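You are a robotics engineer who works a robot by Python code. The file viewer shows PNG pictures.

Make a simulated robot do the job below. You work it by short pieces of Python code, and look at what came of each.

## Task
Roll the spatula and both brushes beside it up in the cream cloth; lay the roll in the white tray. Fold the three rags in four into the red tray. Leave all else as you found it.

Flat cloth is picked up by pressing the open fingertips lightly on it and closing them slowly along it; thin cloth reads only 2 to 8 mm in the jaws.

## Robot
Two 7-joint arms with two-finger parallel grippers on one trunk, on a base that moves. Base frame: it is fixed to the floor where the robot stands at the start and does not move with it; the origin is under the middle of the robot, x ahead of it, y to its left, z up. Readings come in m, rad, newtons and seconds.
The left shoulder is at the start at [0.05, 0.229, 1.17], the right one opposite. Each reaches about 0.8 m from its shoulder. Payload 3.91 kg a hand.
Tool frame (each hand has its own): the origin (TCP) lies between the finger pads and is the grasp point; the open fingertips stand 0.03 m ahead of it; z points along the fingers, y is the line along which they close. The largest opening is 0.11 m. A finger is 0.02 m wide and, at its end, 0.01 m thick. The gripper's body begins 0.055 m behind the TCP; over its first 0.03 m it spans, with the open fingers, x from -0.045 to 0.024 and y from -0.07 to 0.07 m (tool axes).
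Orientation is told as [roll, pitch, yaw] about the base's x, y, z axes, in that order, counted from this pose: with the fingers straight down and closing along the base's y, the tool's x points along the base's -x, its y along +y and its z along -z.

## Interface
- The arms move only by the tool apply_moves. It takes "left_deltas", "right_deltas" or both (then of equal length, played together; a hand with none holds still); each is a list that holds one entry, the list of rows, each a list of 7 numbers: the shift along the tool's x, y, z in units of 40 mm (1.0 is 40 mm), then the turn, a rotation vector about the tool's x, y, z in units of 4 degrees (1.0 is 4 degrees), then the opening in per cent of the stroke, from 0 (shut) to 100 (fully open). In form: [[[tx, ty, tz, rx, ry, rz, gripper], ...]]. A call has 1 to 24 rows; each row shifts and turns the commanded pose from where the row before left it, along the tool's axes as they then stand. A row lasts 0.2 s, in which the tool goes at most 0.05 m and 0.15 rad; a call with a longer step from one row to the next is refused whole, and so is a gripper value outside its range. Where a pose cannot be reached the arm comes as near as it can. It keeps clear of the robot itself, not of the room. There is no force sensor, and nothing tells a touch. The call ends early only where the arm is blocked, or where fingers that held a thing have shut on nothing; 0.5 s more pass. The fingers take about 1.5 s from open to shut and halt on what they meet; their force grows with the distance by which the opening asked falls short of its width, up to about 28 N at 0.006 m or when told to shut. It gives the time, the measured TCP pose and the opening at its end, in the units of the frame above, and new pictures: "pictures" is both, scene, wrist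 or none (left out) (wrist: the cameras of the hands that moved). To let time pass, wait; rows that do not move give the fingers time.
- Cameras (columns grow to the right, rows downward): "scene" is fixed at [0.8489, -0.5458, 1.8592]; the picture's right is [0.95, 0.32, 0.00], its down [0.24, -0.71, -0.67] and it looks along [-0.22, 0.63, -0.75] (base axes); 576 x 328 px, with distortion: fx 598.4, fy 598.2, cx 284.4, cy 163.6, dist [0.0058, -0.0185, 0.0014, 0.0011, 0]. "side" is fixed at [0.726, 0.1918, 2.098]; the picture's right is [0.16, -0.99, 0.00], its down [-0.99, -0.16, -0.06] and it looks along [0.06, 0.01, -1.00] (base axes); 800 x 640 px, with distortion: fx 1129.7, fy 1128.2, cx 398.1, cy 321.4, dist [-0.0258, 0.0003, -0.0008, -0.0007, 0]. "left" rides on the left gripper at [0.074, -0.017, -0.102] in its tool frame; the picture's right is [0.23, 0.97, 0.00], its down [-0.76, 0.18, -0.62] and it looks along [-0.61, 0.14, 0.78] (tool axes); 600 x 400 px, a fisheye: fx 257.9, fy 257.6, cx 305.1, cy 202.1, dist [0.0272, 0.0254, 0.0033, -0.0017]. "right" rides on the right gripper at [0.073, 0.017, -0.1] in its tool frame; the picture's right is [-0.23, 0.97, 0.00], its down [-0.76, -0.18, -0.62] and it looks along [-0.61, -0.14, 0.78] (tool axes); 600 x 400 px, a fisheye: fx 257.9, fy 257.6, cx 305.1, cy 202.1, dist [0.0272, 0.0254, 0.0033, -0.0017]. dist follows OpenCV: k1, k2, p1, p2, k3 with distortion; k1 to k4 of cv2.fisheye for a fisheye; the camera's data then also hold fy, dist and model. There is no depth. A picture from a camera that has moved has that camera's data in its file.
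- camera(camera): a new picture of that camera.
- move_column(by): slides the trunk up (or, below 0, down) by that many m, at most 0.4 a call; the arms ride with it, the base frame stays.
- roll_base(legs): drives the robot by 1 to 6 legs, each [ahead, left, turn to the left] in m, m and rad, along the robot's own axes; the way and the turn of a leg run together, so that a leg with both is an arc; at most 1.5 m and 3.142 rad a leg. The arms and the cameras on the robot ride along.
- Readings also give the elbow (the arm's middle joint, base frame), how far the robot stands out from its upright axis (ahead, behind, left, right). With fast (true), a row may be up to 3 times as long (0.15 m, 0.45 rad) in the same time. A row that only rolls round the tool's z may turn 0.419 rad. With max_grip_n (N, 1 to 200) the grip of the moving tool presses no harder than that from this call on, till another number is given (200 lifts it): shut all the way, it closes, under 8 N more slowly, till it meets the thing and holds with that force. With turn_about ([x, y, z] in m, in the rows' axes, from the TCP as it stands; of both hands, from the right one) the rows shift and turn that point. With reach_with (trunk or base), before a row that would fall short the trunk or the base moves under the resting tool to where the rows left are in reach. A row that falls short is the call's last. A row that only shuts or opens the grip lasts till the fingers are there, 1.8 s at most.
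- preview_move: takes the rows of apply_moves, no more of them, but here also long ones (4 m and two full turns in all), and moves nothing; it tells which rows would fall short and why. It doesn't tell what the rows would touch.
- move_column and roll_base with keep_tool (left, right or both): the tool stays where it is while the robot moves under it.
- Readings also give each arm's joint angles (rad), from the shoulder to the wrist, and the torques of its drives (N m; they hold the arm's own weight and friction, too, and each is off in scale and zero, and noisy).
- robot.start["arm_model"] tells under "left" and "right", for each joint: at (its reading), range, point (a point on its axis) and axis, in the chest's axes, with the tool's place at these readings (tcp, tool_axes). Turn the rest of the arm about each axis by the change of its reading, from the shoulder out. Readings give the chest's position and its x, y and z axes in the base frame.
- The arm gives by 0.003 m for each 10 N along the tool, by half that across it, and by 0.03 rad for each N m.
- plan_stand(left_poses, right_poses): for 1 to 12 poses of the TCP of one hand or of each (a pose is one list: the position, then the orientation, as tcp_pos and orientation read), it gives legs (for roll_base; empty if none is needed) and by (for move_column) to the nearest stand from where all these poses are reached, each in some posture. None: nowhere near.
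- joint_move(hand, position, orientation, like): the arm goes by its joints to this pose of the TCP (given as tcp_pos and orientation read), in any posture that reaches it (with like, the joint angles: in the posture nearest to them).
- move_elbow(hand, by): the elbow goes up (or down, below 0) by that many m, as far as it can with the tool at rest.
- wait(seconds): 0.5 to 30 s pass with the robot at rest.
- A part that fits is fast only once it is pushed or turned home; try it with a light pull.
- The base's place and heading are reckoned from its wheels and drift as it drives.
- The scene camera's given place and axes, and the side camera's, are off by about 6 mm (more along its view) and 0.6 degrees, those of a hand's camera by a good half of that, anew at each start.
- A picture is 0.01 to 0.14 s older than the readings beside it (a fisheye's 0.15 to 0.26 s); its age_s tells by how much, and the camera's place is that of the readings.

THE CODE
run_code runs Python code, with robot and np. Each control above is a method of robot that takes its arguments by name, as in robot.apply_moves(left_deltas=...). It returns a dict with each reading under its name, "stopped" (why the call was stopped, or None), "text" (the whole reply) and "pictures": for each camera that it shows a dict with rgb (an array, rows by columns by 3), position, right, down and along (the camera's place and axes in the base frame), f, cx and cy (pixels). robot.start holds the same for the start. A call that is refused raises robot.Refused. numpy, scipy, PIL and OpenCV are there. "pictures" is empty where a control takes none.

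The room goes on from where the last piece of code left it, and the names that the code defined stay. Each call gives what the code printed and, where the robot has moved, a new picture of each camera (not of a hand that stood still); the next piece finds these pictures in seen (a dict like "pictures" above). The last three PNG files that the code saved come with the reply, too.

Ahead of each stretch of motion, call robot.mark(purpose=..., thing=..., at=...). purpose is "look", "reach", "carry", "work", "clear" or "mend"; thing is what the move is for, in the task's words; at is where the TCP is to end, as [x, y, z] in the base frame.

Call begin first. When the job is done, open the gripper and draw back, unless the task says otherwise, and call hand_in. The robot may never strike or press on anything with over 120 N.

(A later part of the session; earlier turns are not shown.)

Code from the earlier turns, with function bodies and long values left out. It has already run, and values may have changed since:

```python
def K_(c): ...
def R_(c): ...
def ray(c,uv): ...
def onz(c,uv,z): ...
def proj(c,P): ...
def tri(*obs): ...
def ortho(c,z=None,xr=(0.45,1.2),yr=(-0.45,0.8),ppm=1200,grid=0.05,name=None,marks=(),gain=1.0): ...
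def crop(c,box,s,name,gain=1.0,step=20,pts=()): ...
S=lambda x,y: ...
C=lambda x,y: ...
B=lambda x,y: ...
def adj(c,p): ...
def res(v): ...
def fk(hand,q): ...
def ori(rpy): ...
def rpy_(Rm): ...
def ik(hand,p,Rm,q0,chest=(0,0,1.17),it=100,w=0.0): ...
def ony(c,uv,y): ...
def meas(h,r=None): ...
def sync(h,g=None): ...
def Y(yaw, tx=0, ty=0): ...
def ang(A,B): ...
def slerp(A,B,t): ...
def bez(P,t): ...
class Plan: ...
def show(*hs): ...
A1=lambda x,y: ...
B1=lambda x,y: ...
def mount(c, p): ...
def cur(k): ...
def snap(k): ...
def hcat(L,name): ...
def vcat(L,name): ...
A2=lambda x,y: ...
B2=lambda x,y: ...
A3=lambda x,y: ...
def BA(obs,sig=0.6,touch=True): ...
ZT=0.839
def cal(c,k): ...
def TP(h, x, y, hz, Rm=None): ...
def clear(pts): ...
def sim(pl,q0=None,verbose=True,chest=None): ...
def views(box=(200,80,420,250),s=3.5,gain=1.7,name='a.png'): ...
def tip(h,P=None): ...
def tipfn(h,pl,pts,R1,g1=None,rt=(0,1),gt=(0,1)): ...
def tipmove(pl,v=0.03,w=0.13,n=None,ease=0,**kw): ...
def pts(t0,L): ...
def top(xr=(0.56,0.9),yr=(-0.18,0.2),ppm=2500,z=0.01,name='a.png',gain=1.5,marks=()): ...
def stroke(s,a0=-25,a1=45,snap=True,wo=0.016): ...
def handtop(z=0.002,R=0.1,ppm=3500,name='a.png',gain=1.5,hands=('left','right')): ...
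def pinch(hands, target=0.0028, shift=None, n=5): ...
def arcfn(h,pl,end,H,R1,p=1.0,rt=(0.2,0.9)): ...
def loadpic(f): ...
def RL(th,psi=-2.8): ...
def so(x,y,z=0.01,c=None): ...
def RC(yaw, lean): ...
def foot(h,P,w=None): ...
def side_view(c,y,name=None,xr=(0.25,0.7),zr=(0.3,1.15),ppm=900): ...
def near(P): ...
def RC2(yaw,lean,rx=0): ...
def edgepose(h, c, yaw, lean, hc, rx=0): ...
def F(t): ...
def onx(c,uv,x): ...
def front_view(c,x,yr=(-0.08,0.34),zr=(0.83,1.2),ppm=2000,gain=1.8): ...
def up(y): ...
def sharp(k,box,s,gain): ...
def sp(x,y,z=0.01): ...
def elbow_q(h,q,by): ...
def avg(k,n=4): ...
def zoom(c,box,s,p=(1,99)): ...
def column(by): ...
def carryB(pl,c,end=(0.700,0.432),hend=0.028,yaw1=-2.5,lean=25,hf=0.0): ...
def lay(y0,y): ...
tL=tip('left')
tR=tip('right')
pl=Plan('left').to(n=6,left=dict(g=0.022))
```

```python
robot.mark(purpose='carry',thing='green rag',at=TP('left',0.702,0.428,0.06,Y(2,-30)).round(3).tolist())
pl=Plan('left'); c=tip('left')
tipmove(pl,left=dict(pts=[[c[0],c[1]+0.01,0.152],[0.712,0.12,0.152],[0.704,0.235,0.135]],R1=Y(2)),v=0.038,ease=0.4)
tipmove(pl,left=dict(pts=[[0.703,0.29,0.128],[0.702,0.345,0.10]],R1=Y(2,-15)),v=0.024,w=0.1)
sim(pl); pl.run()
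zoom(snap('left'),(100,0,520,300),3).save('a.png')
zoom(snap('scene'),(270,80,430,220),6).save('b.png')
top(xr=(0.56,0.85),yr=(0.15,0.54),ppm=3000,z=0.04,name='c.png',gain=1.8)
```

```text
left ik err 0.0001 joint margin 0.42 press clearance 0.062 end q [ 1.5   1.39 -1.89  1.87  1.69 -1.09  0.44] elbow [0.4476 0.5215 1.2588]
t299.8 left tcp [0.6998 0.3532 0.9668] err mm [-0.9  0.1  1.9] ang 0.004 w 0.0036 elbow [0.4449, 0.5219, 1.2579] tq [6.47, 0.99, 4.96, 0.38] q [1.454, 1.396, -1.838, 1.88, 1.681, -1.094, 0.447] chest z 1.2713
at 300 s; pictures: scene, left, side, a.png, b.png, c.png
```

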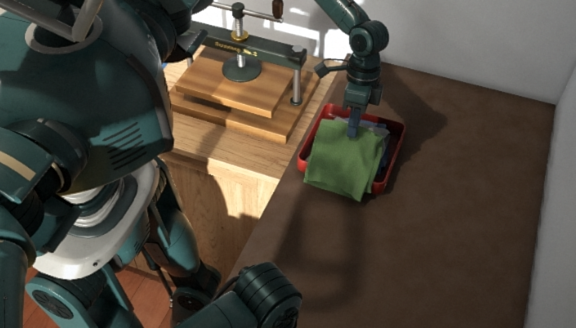

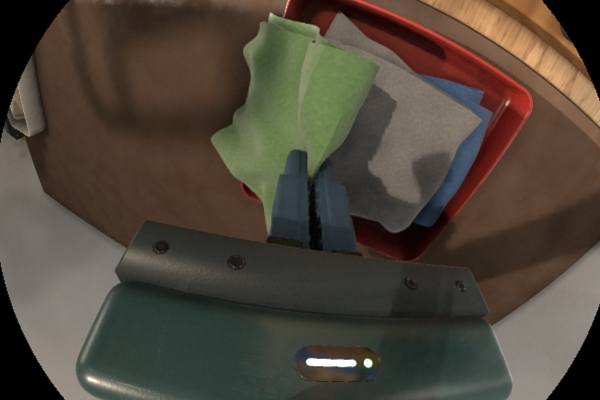

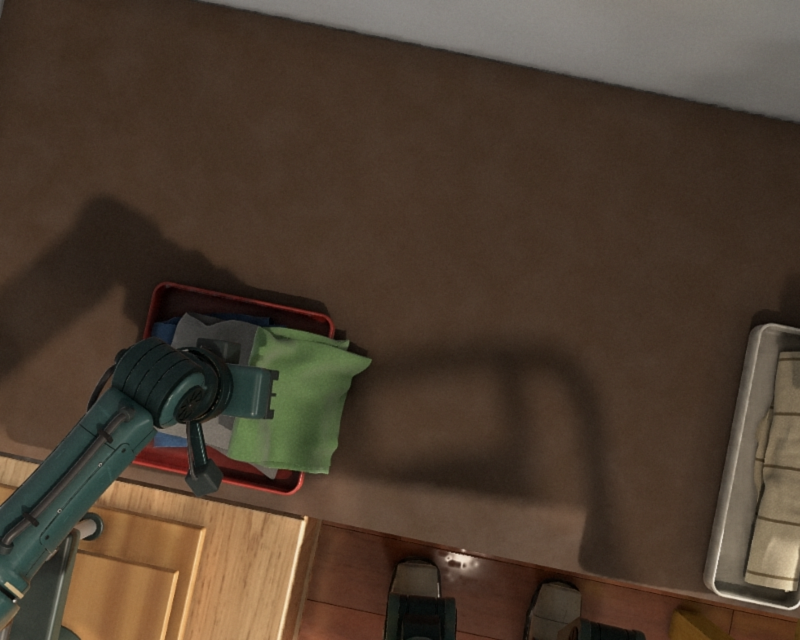

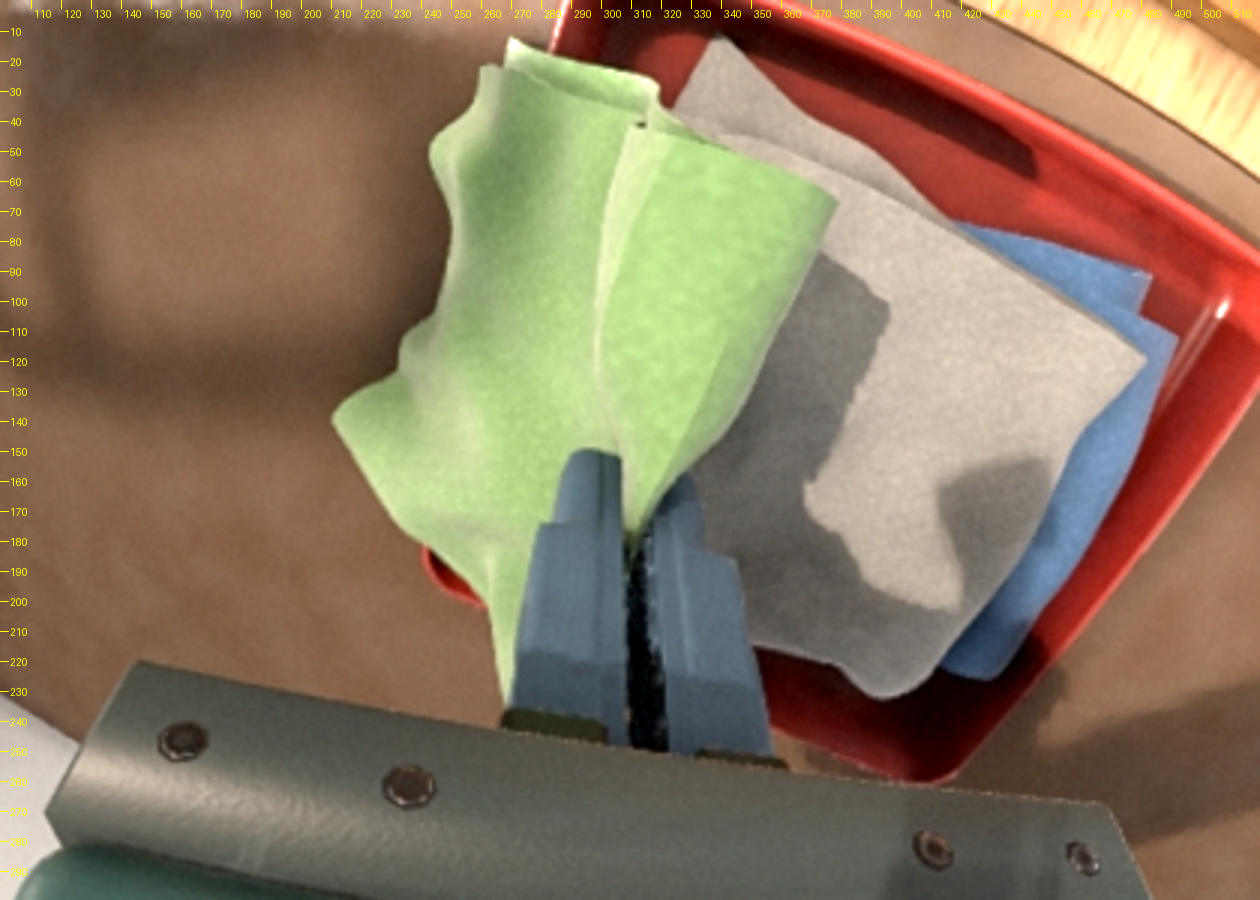

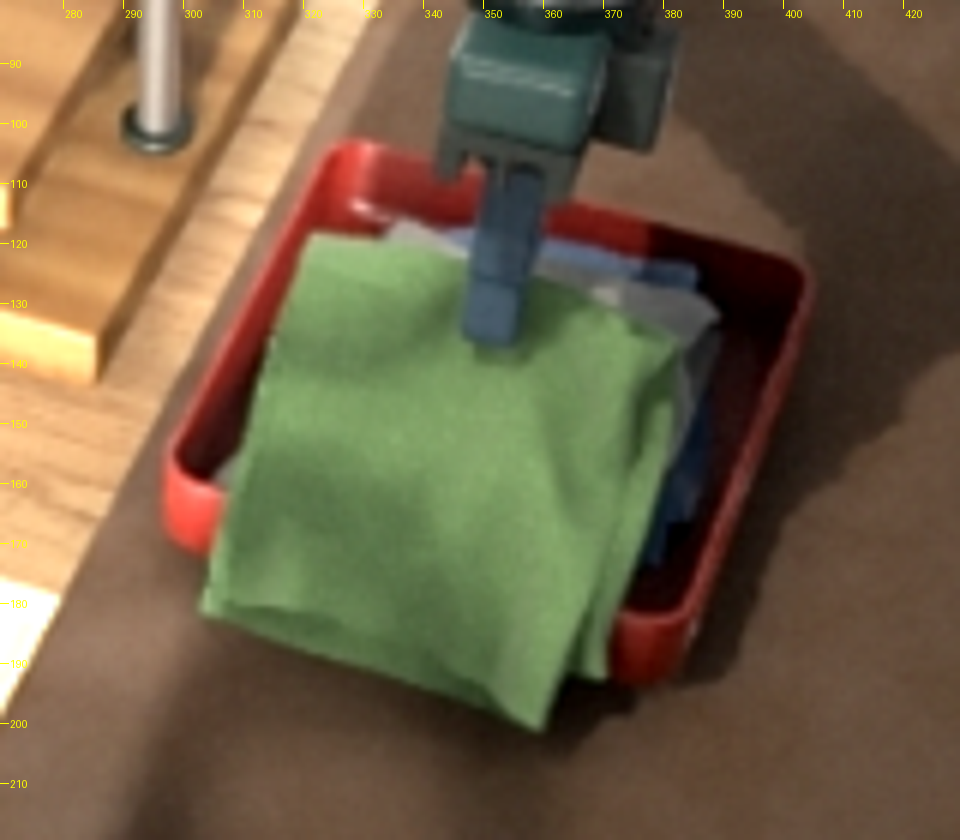

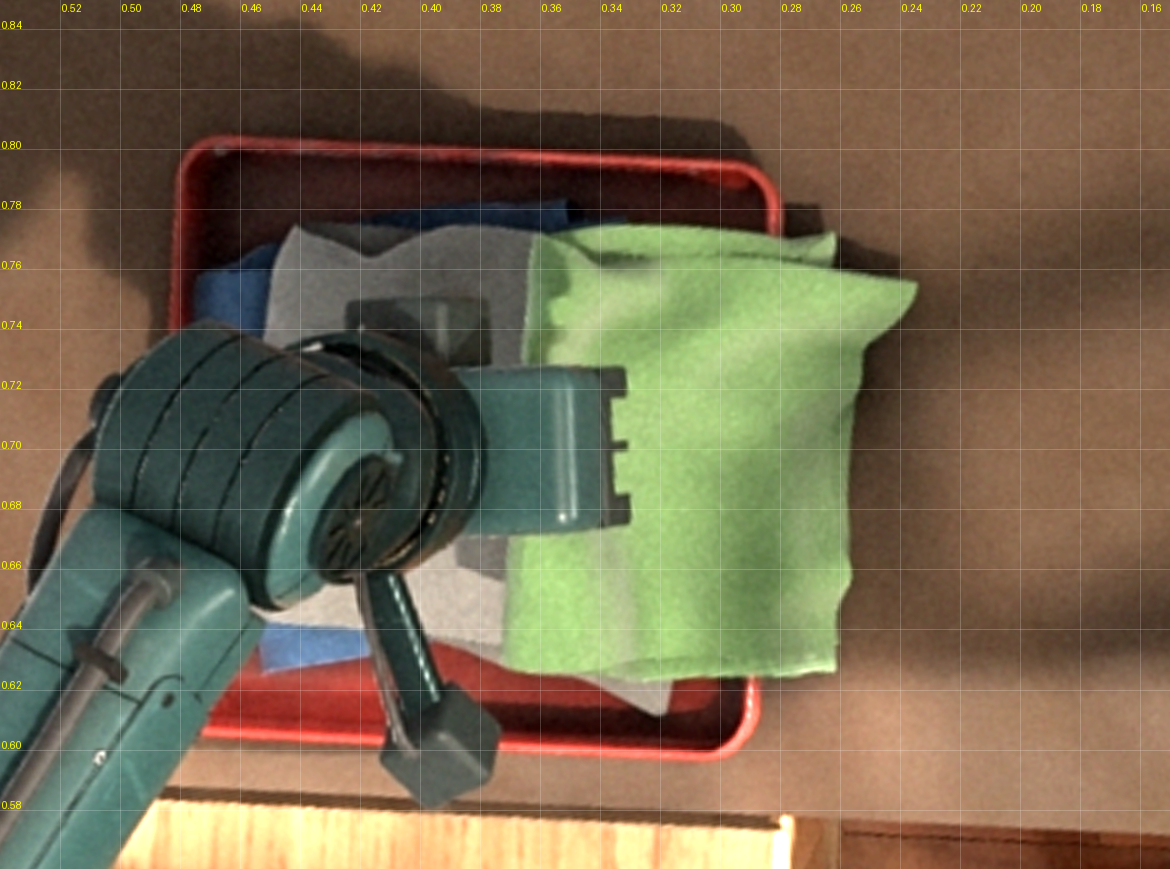

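```python
pl=Plan('left')
tipmove(pl,left=dict(pts=[[0.703,0.398,0.082],[0.704,0.432,0.058]],R1=Y(2,-32)),v=0.022,w=0.1)
sim(pl); pl.run()
zoom(snap('left'),(100,0,520,300),3).save('a.png')
zoom(snap('scene'),(270,70,430,210),6).save('b.png')
top(xr=(0.56,0.85),yr=(0.22,0.54),ppm=3000,z=0.035,name='c.png',gain=1.8)
```

```text
left ik err 0.0002 joint margin 0.58 press clearance 0.038 end q [ 1.27  1.36 -1.85  1.34  2.28 -1.11 -0.32] elbow [0.4506 0.5192 1.2418]
t301.3 left tcp [0.7015 0.4488 0.9208] err mm [-1.2  0.6  1.5] ang 0.008 w 0.0036 elbow [0.447, 0.5202, 1.242] tq [7.03, 4.56, 4.75, -0.45] q [1.244, 1.377, -1.815, 1.353, 2.269, -1.108, -0.316] chest z 1.2713
at 302 s; pictures: scene, left, side, a.png, b.png, c.png
```

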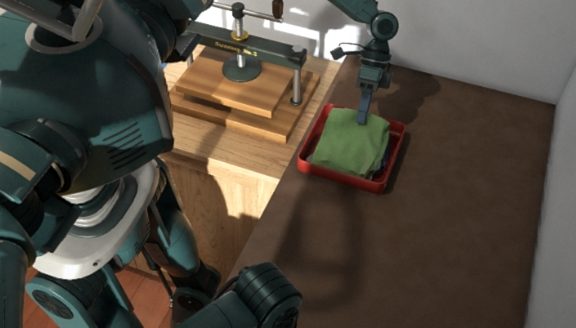

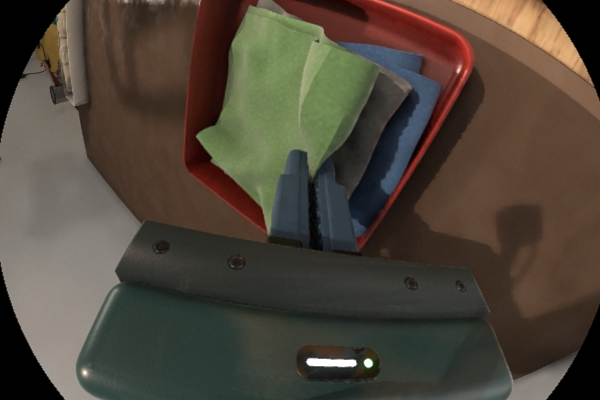

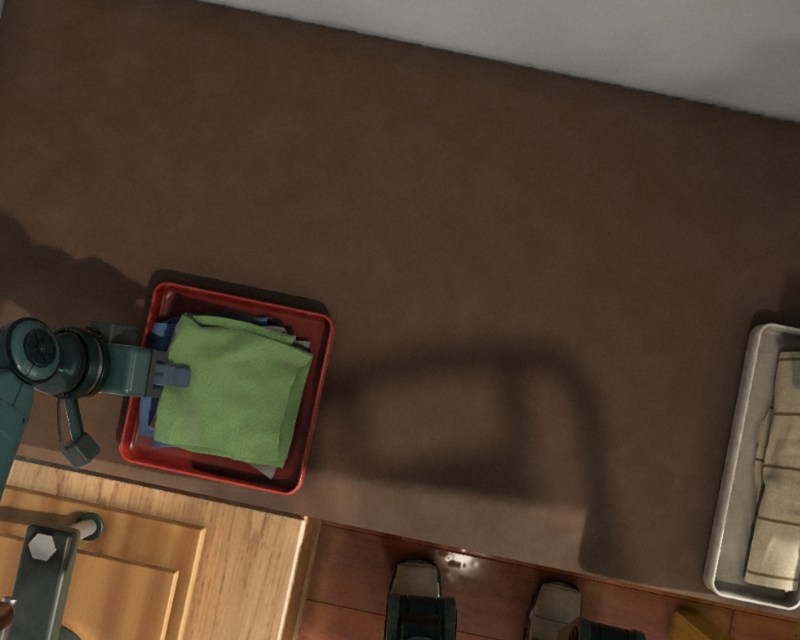

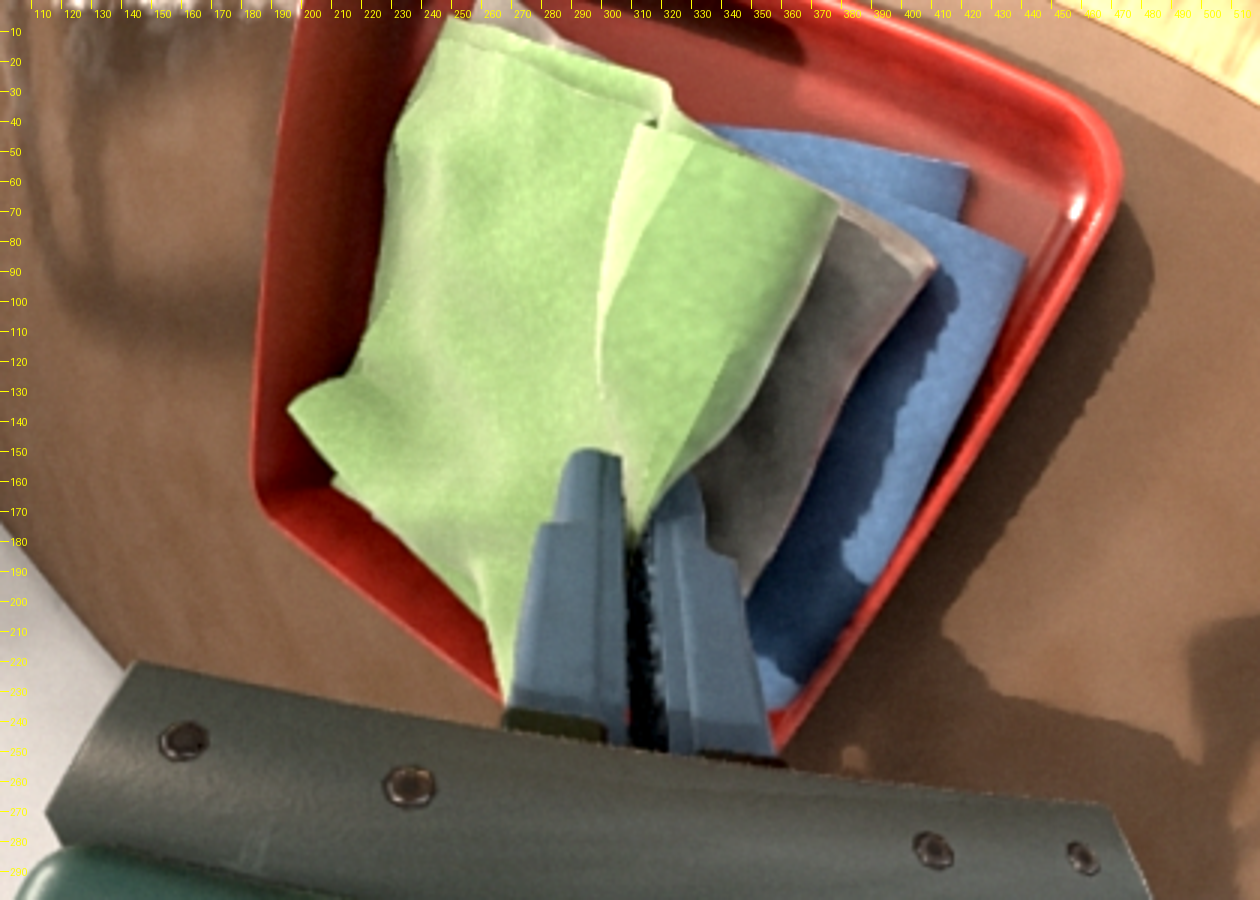

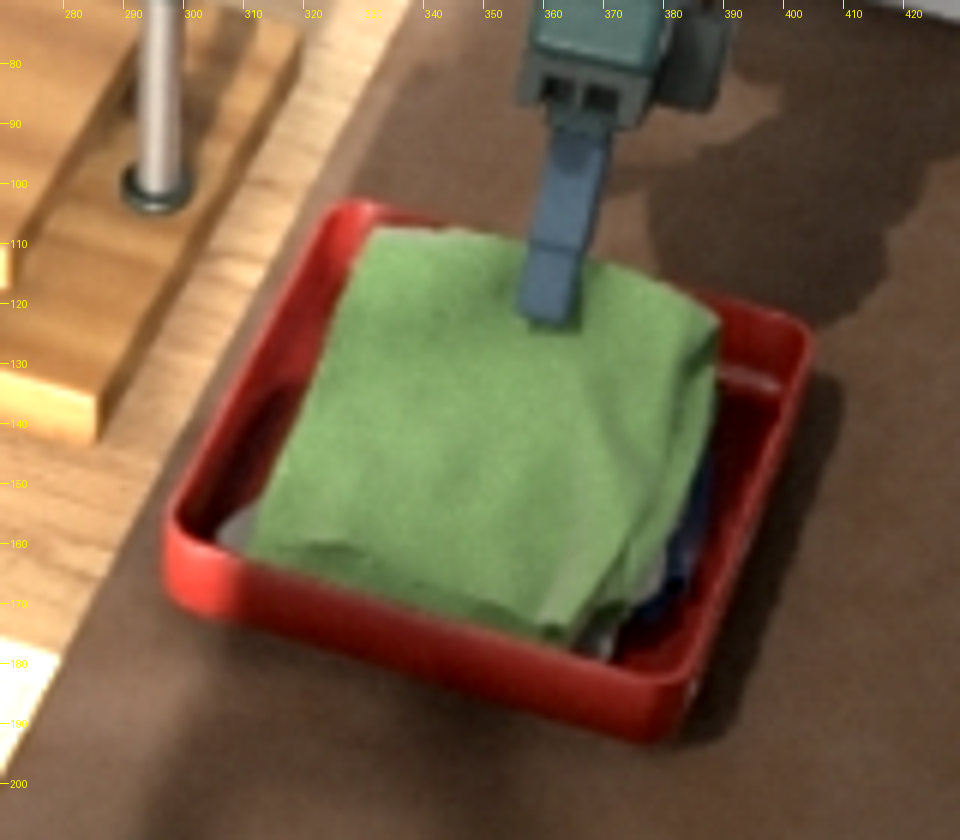

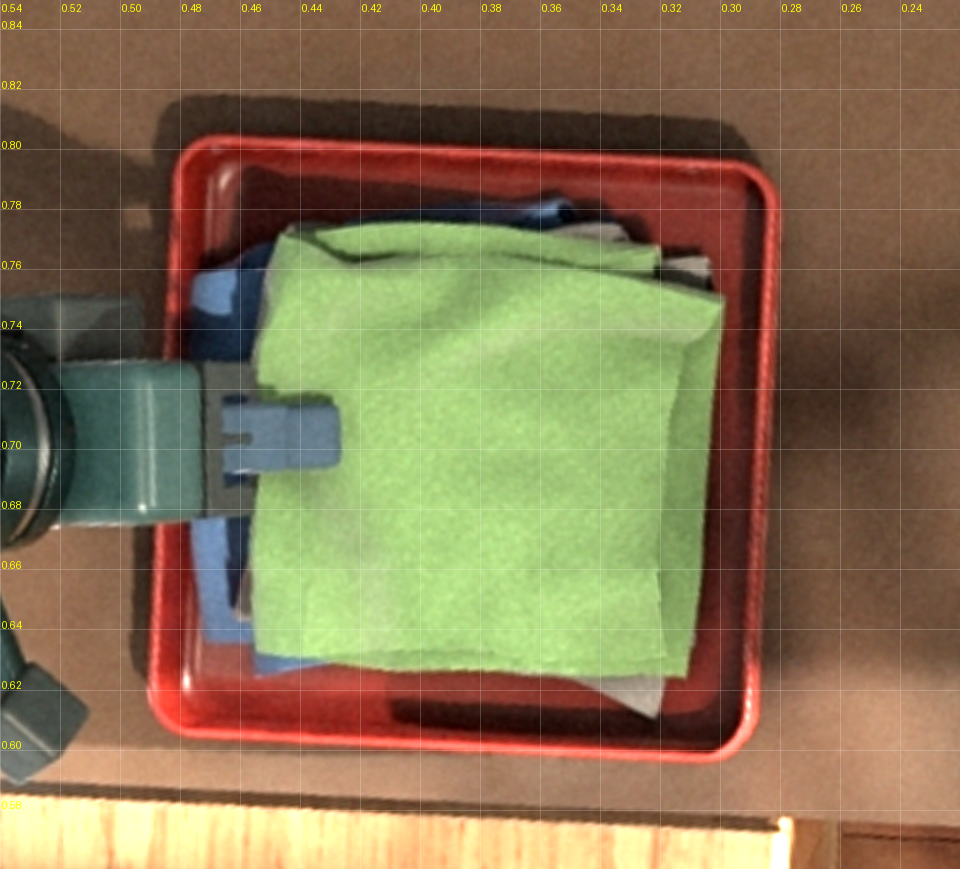

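```python
robot.mark(purpose='clear',thing='green rag',at=TP('left',0.72,0.44,0.125).round(3).tolist())
pl=Plan('left')
tipmove(pl,left=dict(pts=[[0.705,0.437,0.046]],R1=Y(2,-35)),n=1)
tipmove(pl,left=dict(pts=[[0.705,0.441,0.050]],R1=Y(2,-35),g1=0.026),n=3)
tipmove(pl,left=dict(pts=[[0.705,0.467,0.085],[0.708,0.47,0.11],[0.72,0.44,0.125]],R1=Y(2,-10),rt=(0.4,1)),v=0.025)
sim(pl); pl.run()
zoom(snap('left'),(100,0,520,300),3).save('a.png')
zoom(avg('scene'),(270,70,430,210),6).save('b.png')
top(xr=(0.56,0.85),yr=(0.22,0.54),ppm=3000,z=0.035,name='c.png',gain=1.8)
```

```text
left ik err 0.0002 joint margin 0.49 press clearance 0.031 end q [ 1.48  1.44 -1.77  1.66  1.71 -1.25  0.21] elbow [0.4337 0.5246 1.2619]
t304.1 left tcp [0.7185 0.4454 0.9928] err mm [-0.2 -0.1  2.4] ang 0.006 w 0.0258 elbow [0.432, 0.525, 1.2632] tq [6.39, 1.05, 5.84, -0.39] q [1.522, 1.442, -1.801, 1.669, 1.709, -1.255, 0.222] chest z 1.2703
at 304 s; pictures: scene, left, side, a.png, b.png, c.png
```

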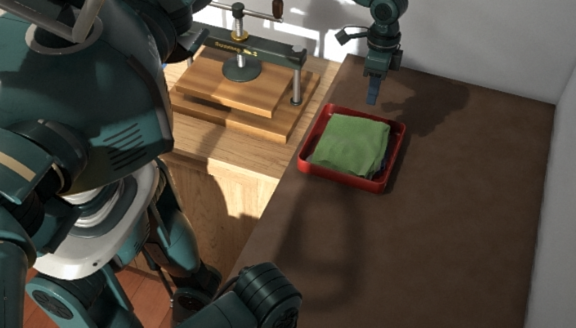

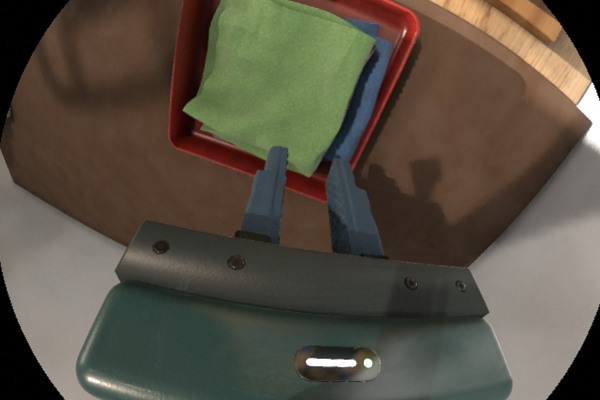

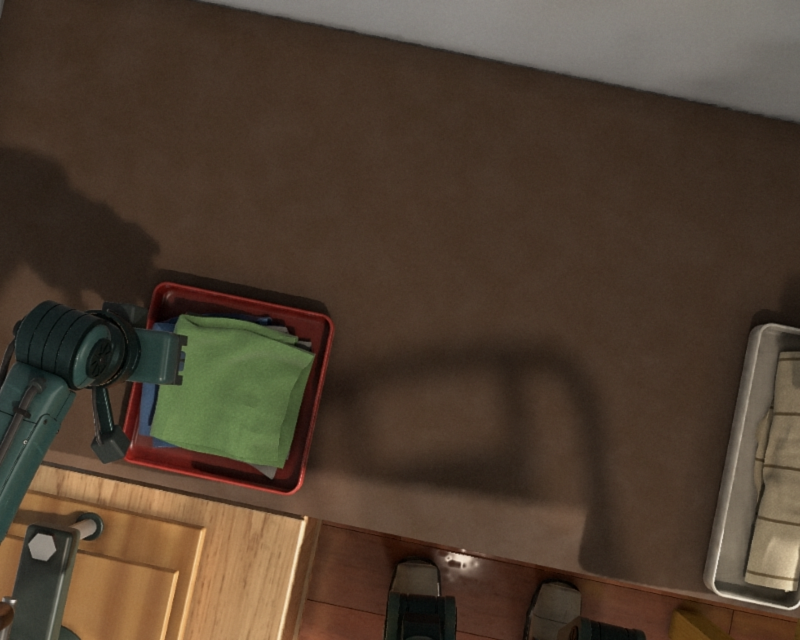

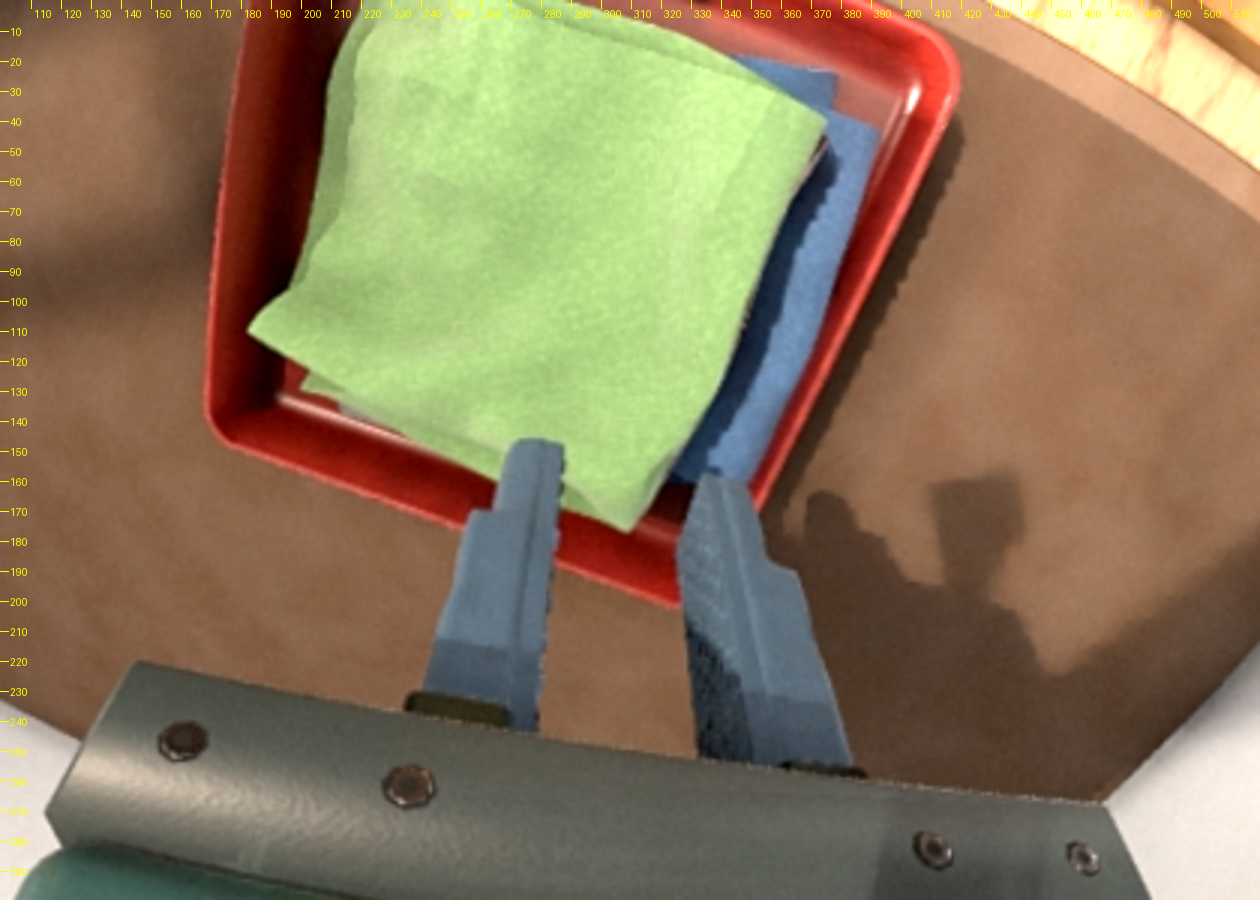

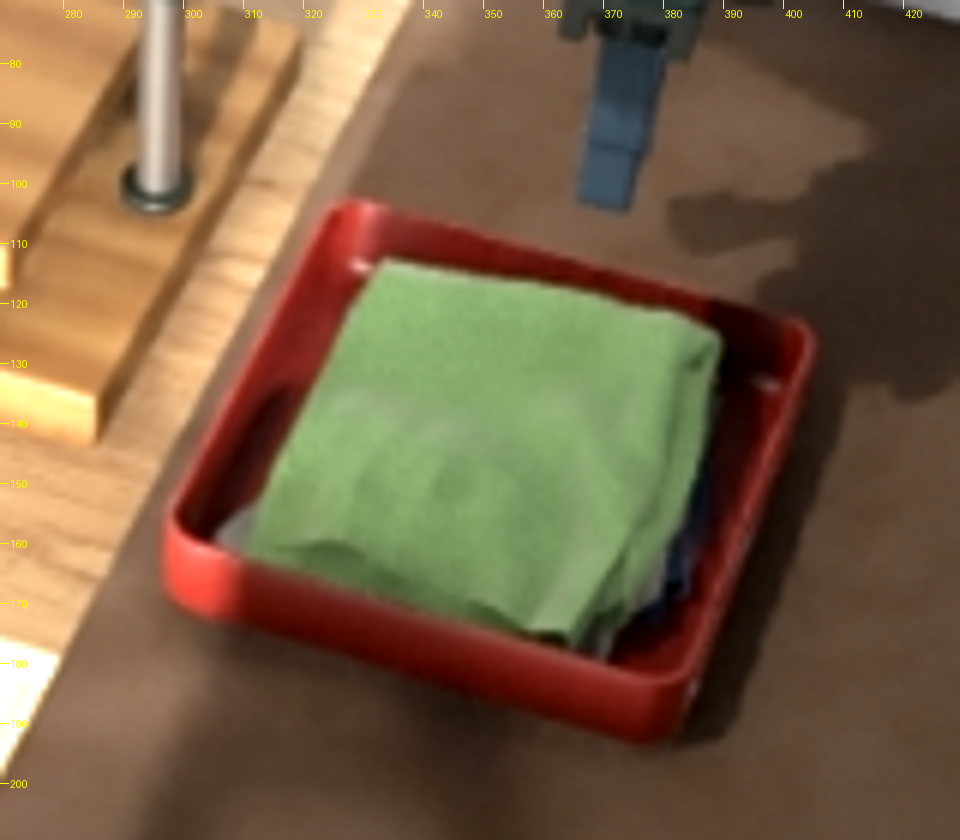

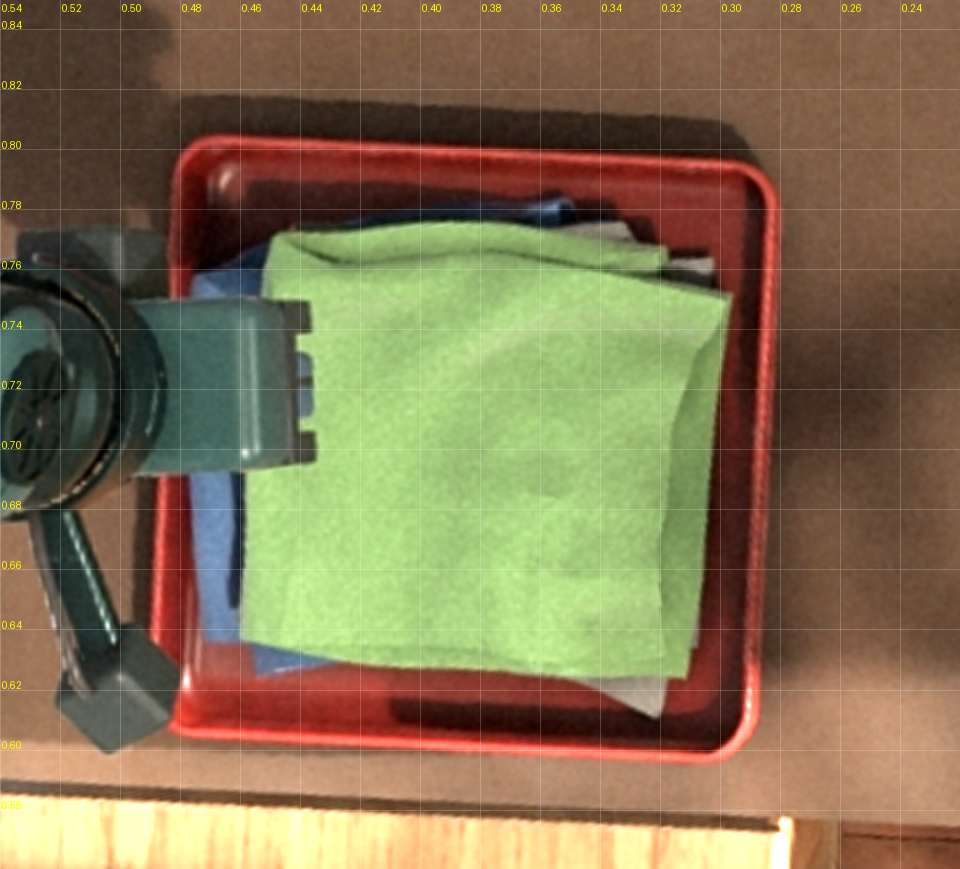

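```python
robot.mark(purpose='clear',thing='rags in the red tray',at=TP('left',0.74,0.14,0.20).round(3).tolist())
pl=Plan('left')
tipmove(pl,left=dict(pts=[[0.745,0.37,0.19],[0.74,0.14,0.20]],R1=Y(0),g1=0.08),v=0.045,ease=0.5)
sim(pl); pl.run()
cS=avg('side'); cC=avg('scene'); cR=avg('right'); cL=avg('left')
for a,b in [((333.5,113),(0.638,0.459)),((389,125.5),(0.772,0.449)),((364,174.5),(0.751,0.297))]:
    p,e_=tri((cC,a),(cS,sp(*b,0.035))); print(np.round(p-[0,0,ZT],4),np.round(e_,4))
hcat([zoom(cC,(280,85,420,205),6),zoom(cL,(380,20,600,230),4)],'a.png')
zoom(cR,(190,0,400,230),4.5).save('b.png')
ortho(cS,z=ZT+0.03,xr=(0.54,1.12),yr=(-0.32,0.55),ppm=1400,grid=0.05,gain=1.6,name='c.png')
```

```text
left ik err 0.0001 joint margin 0.53 press clearance 0.069 end q [ 1.66  0.73 -1.72  1.96  1.59 -1.46  1.22] elbow [0.6161 0.413  1.288 ]
t306.1 left tcp [0.7384 0.14   1.0669] err mm [-0.3 -0.3  1. ] ang 0.010 w 0.08 elbow [0.6168, 0.411, 1.2929] tq [11.05, 0.22, 5.1, -0.72] q [1.682, 0.726, -1.744, 1.957, 1.606, -1.454, 1.225] chest z 1.269
[0.6366 0.4578 0.0391] [0.0018 0.0018]
[0.7701 0.4449 0.0539] [0.0013 0.0013]
[0.75   0.2966 0.0377] [0.001 0.001]
at 306 s; pictures: scene, left, side, a.png, b.png, c.png
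```

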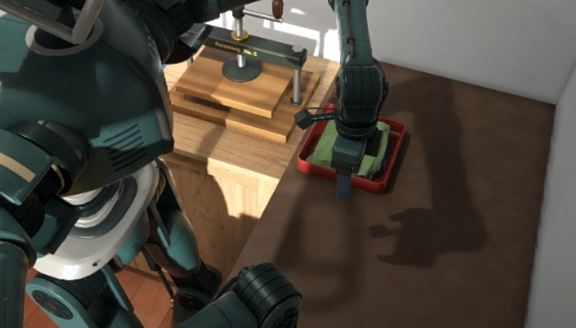

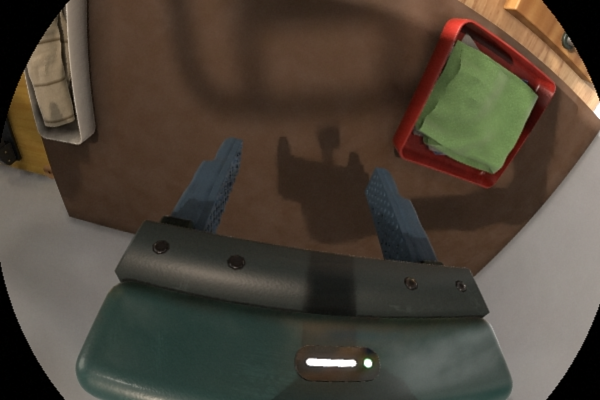

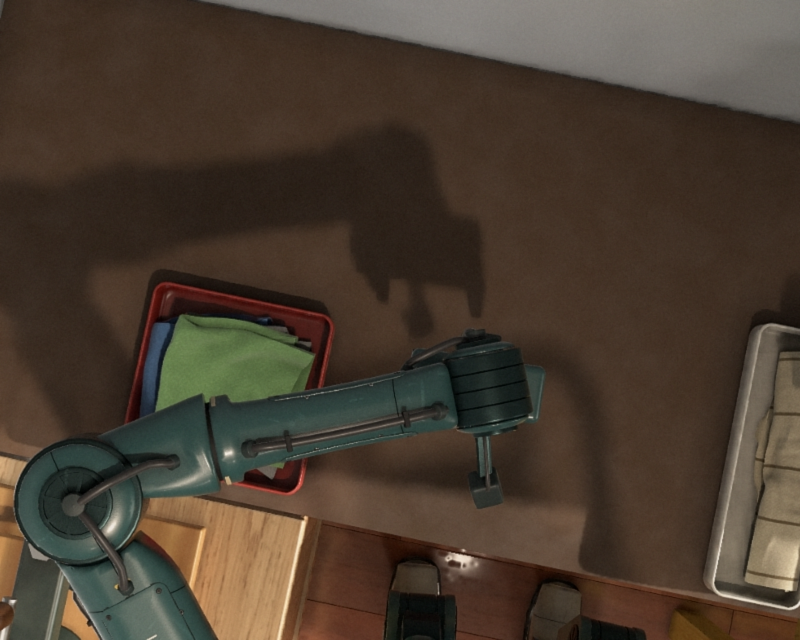

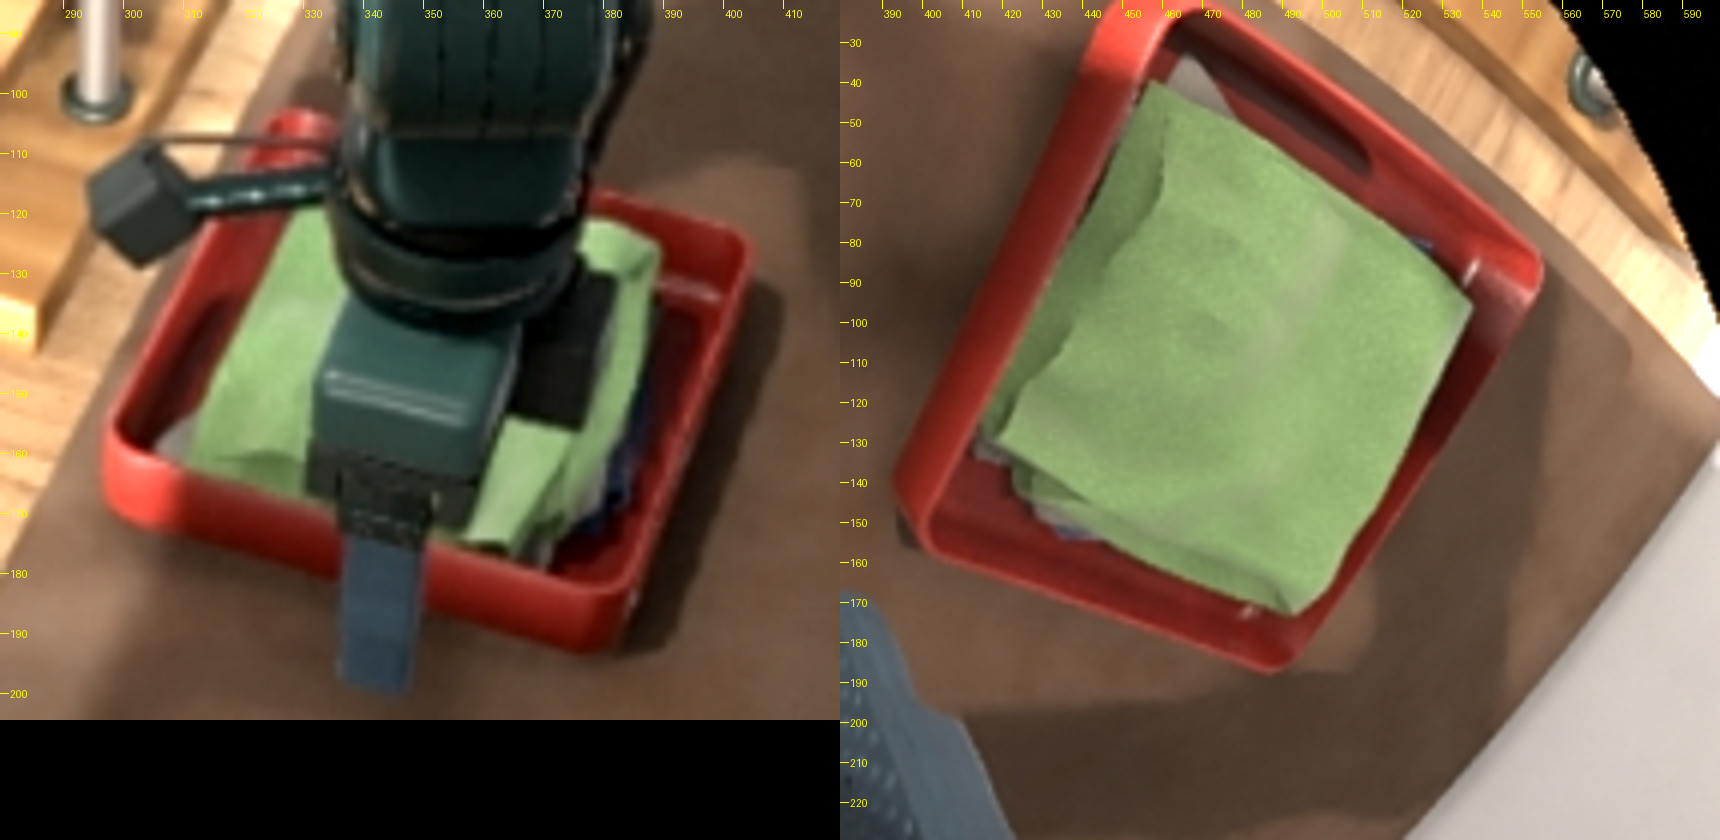

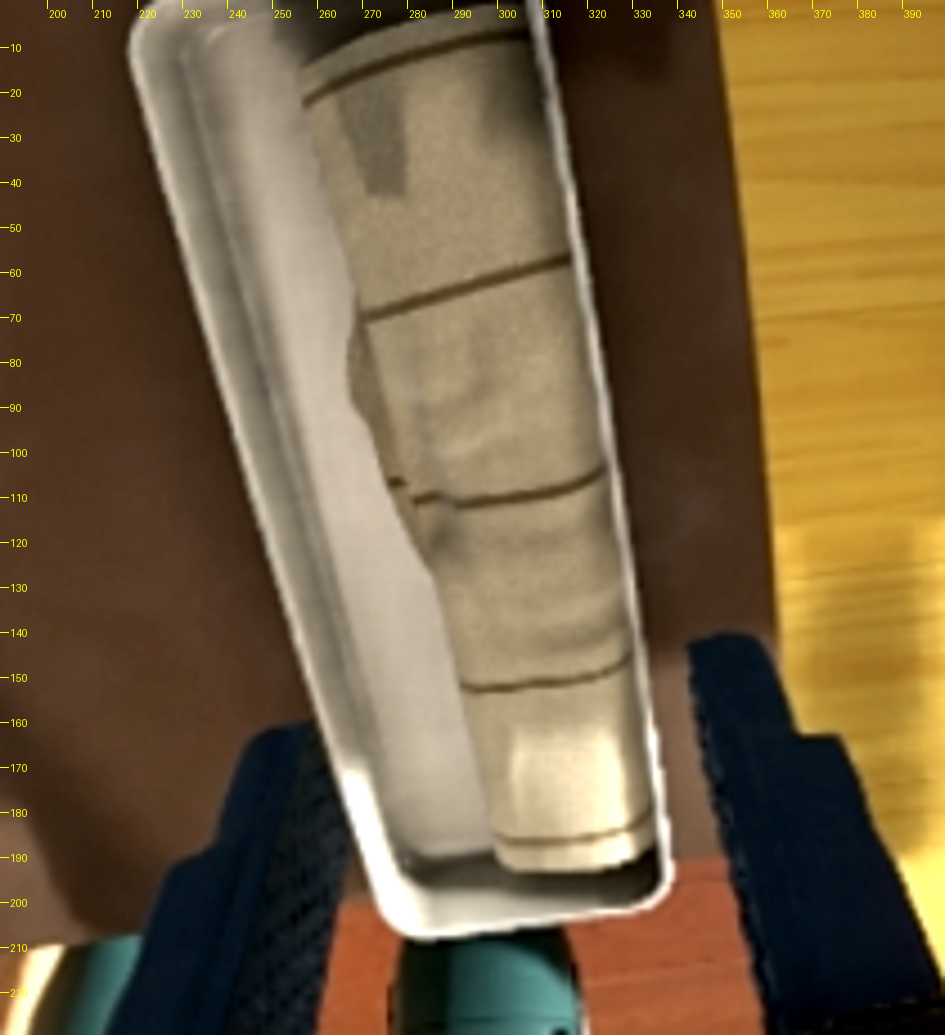

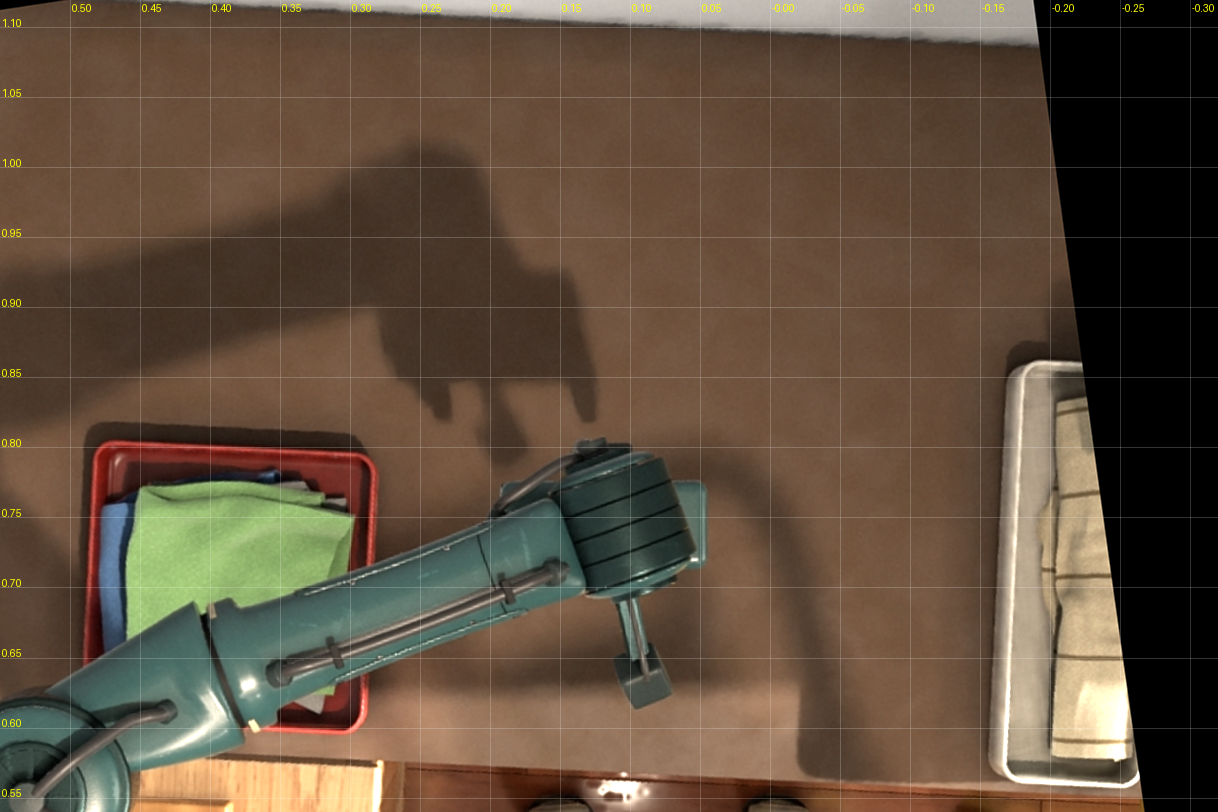

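Request:
hand_in()

```text
Handed in.
```

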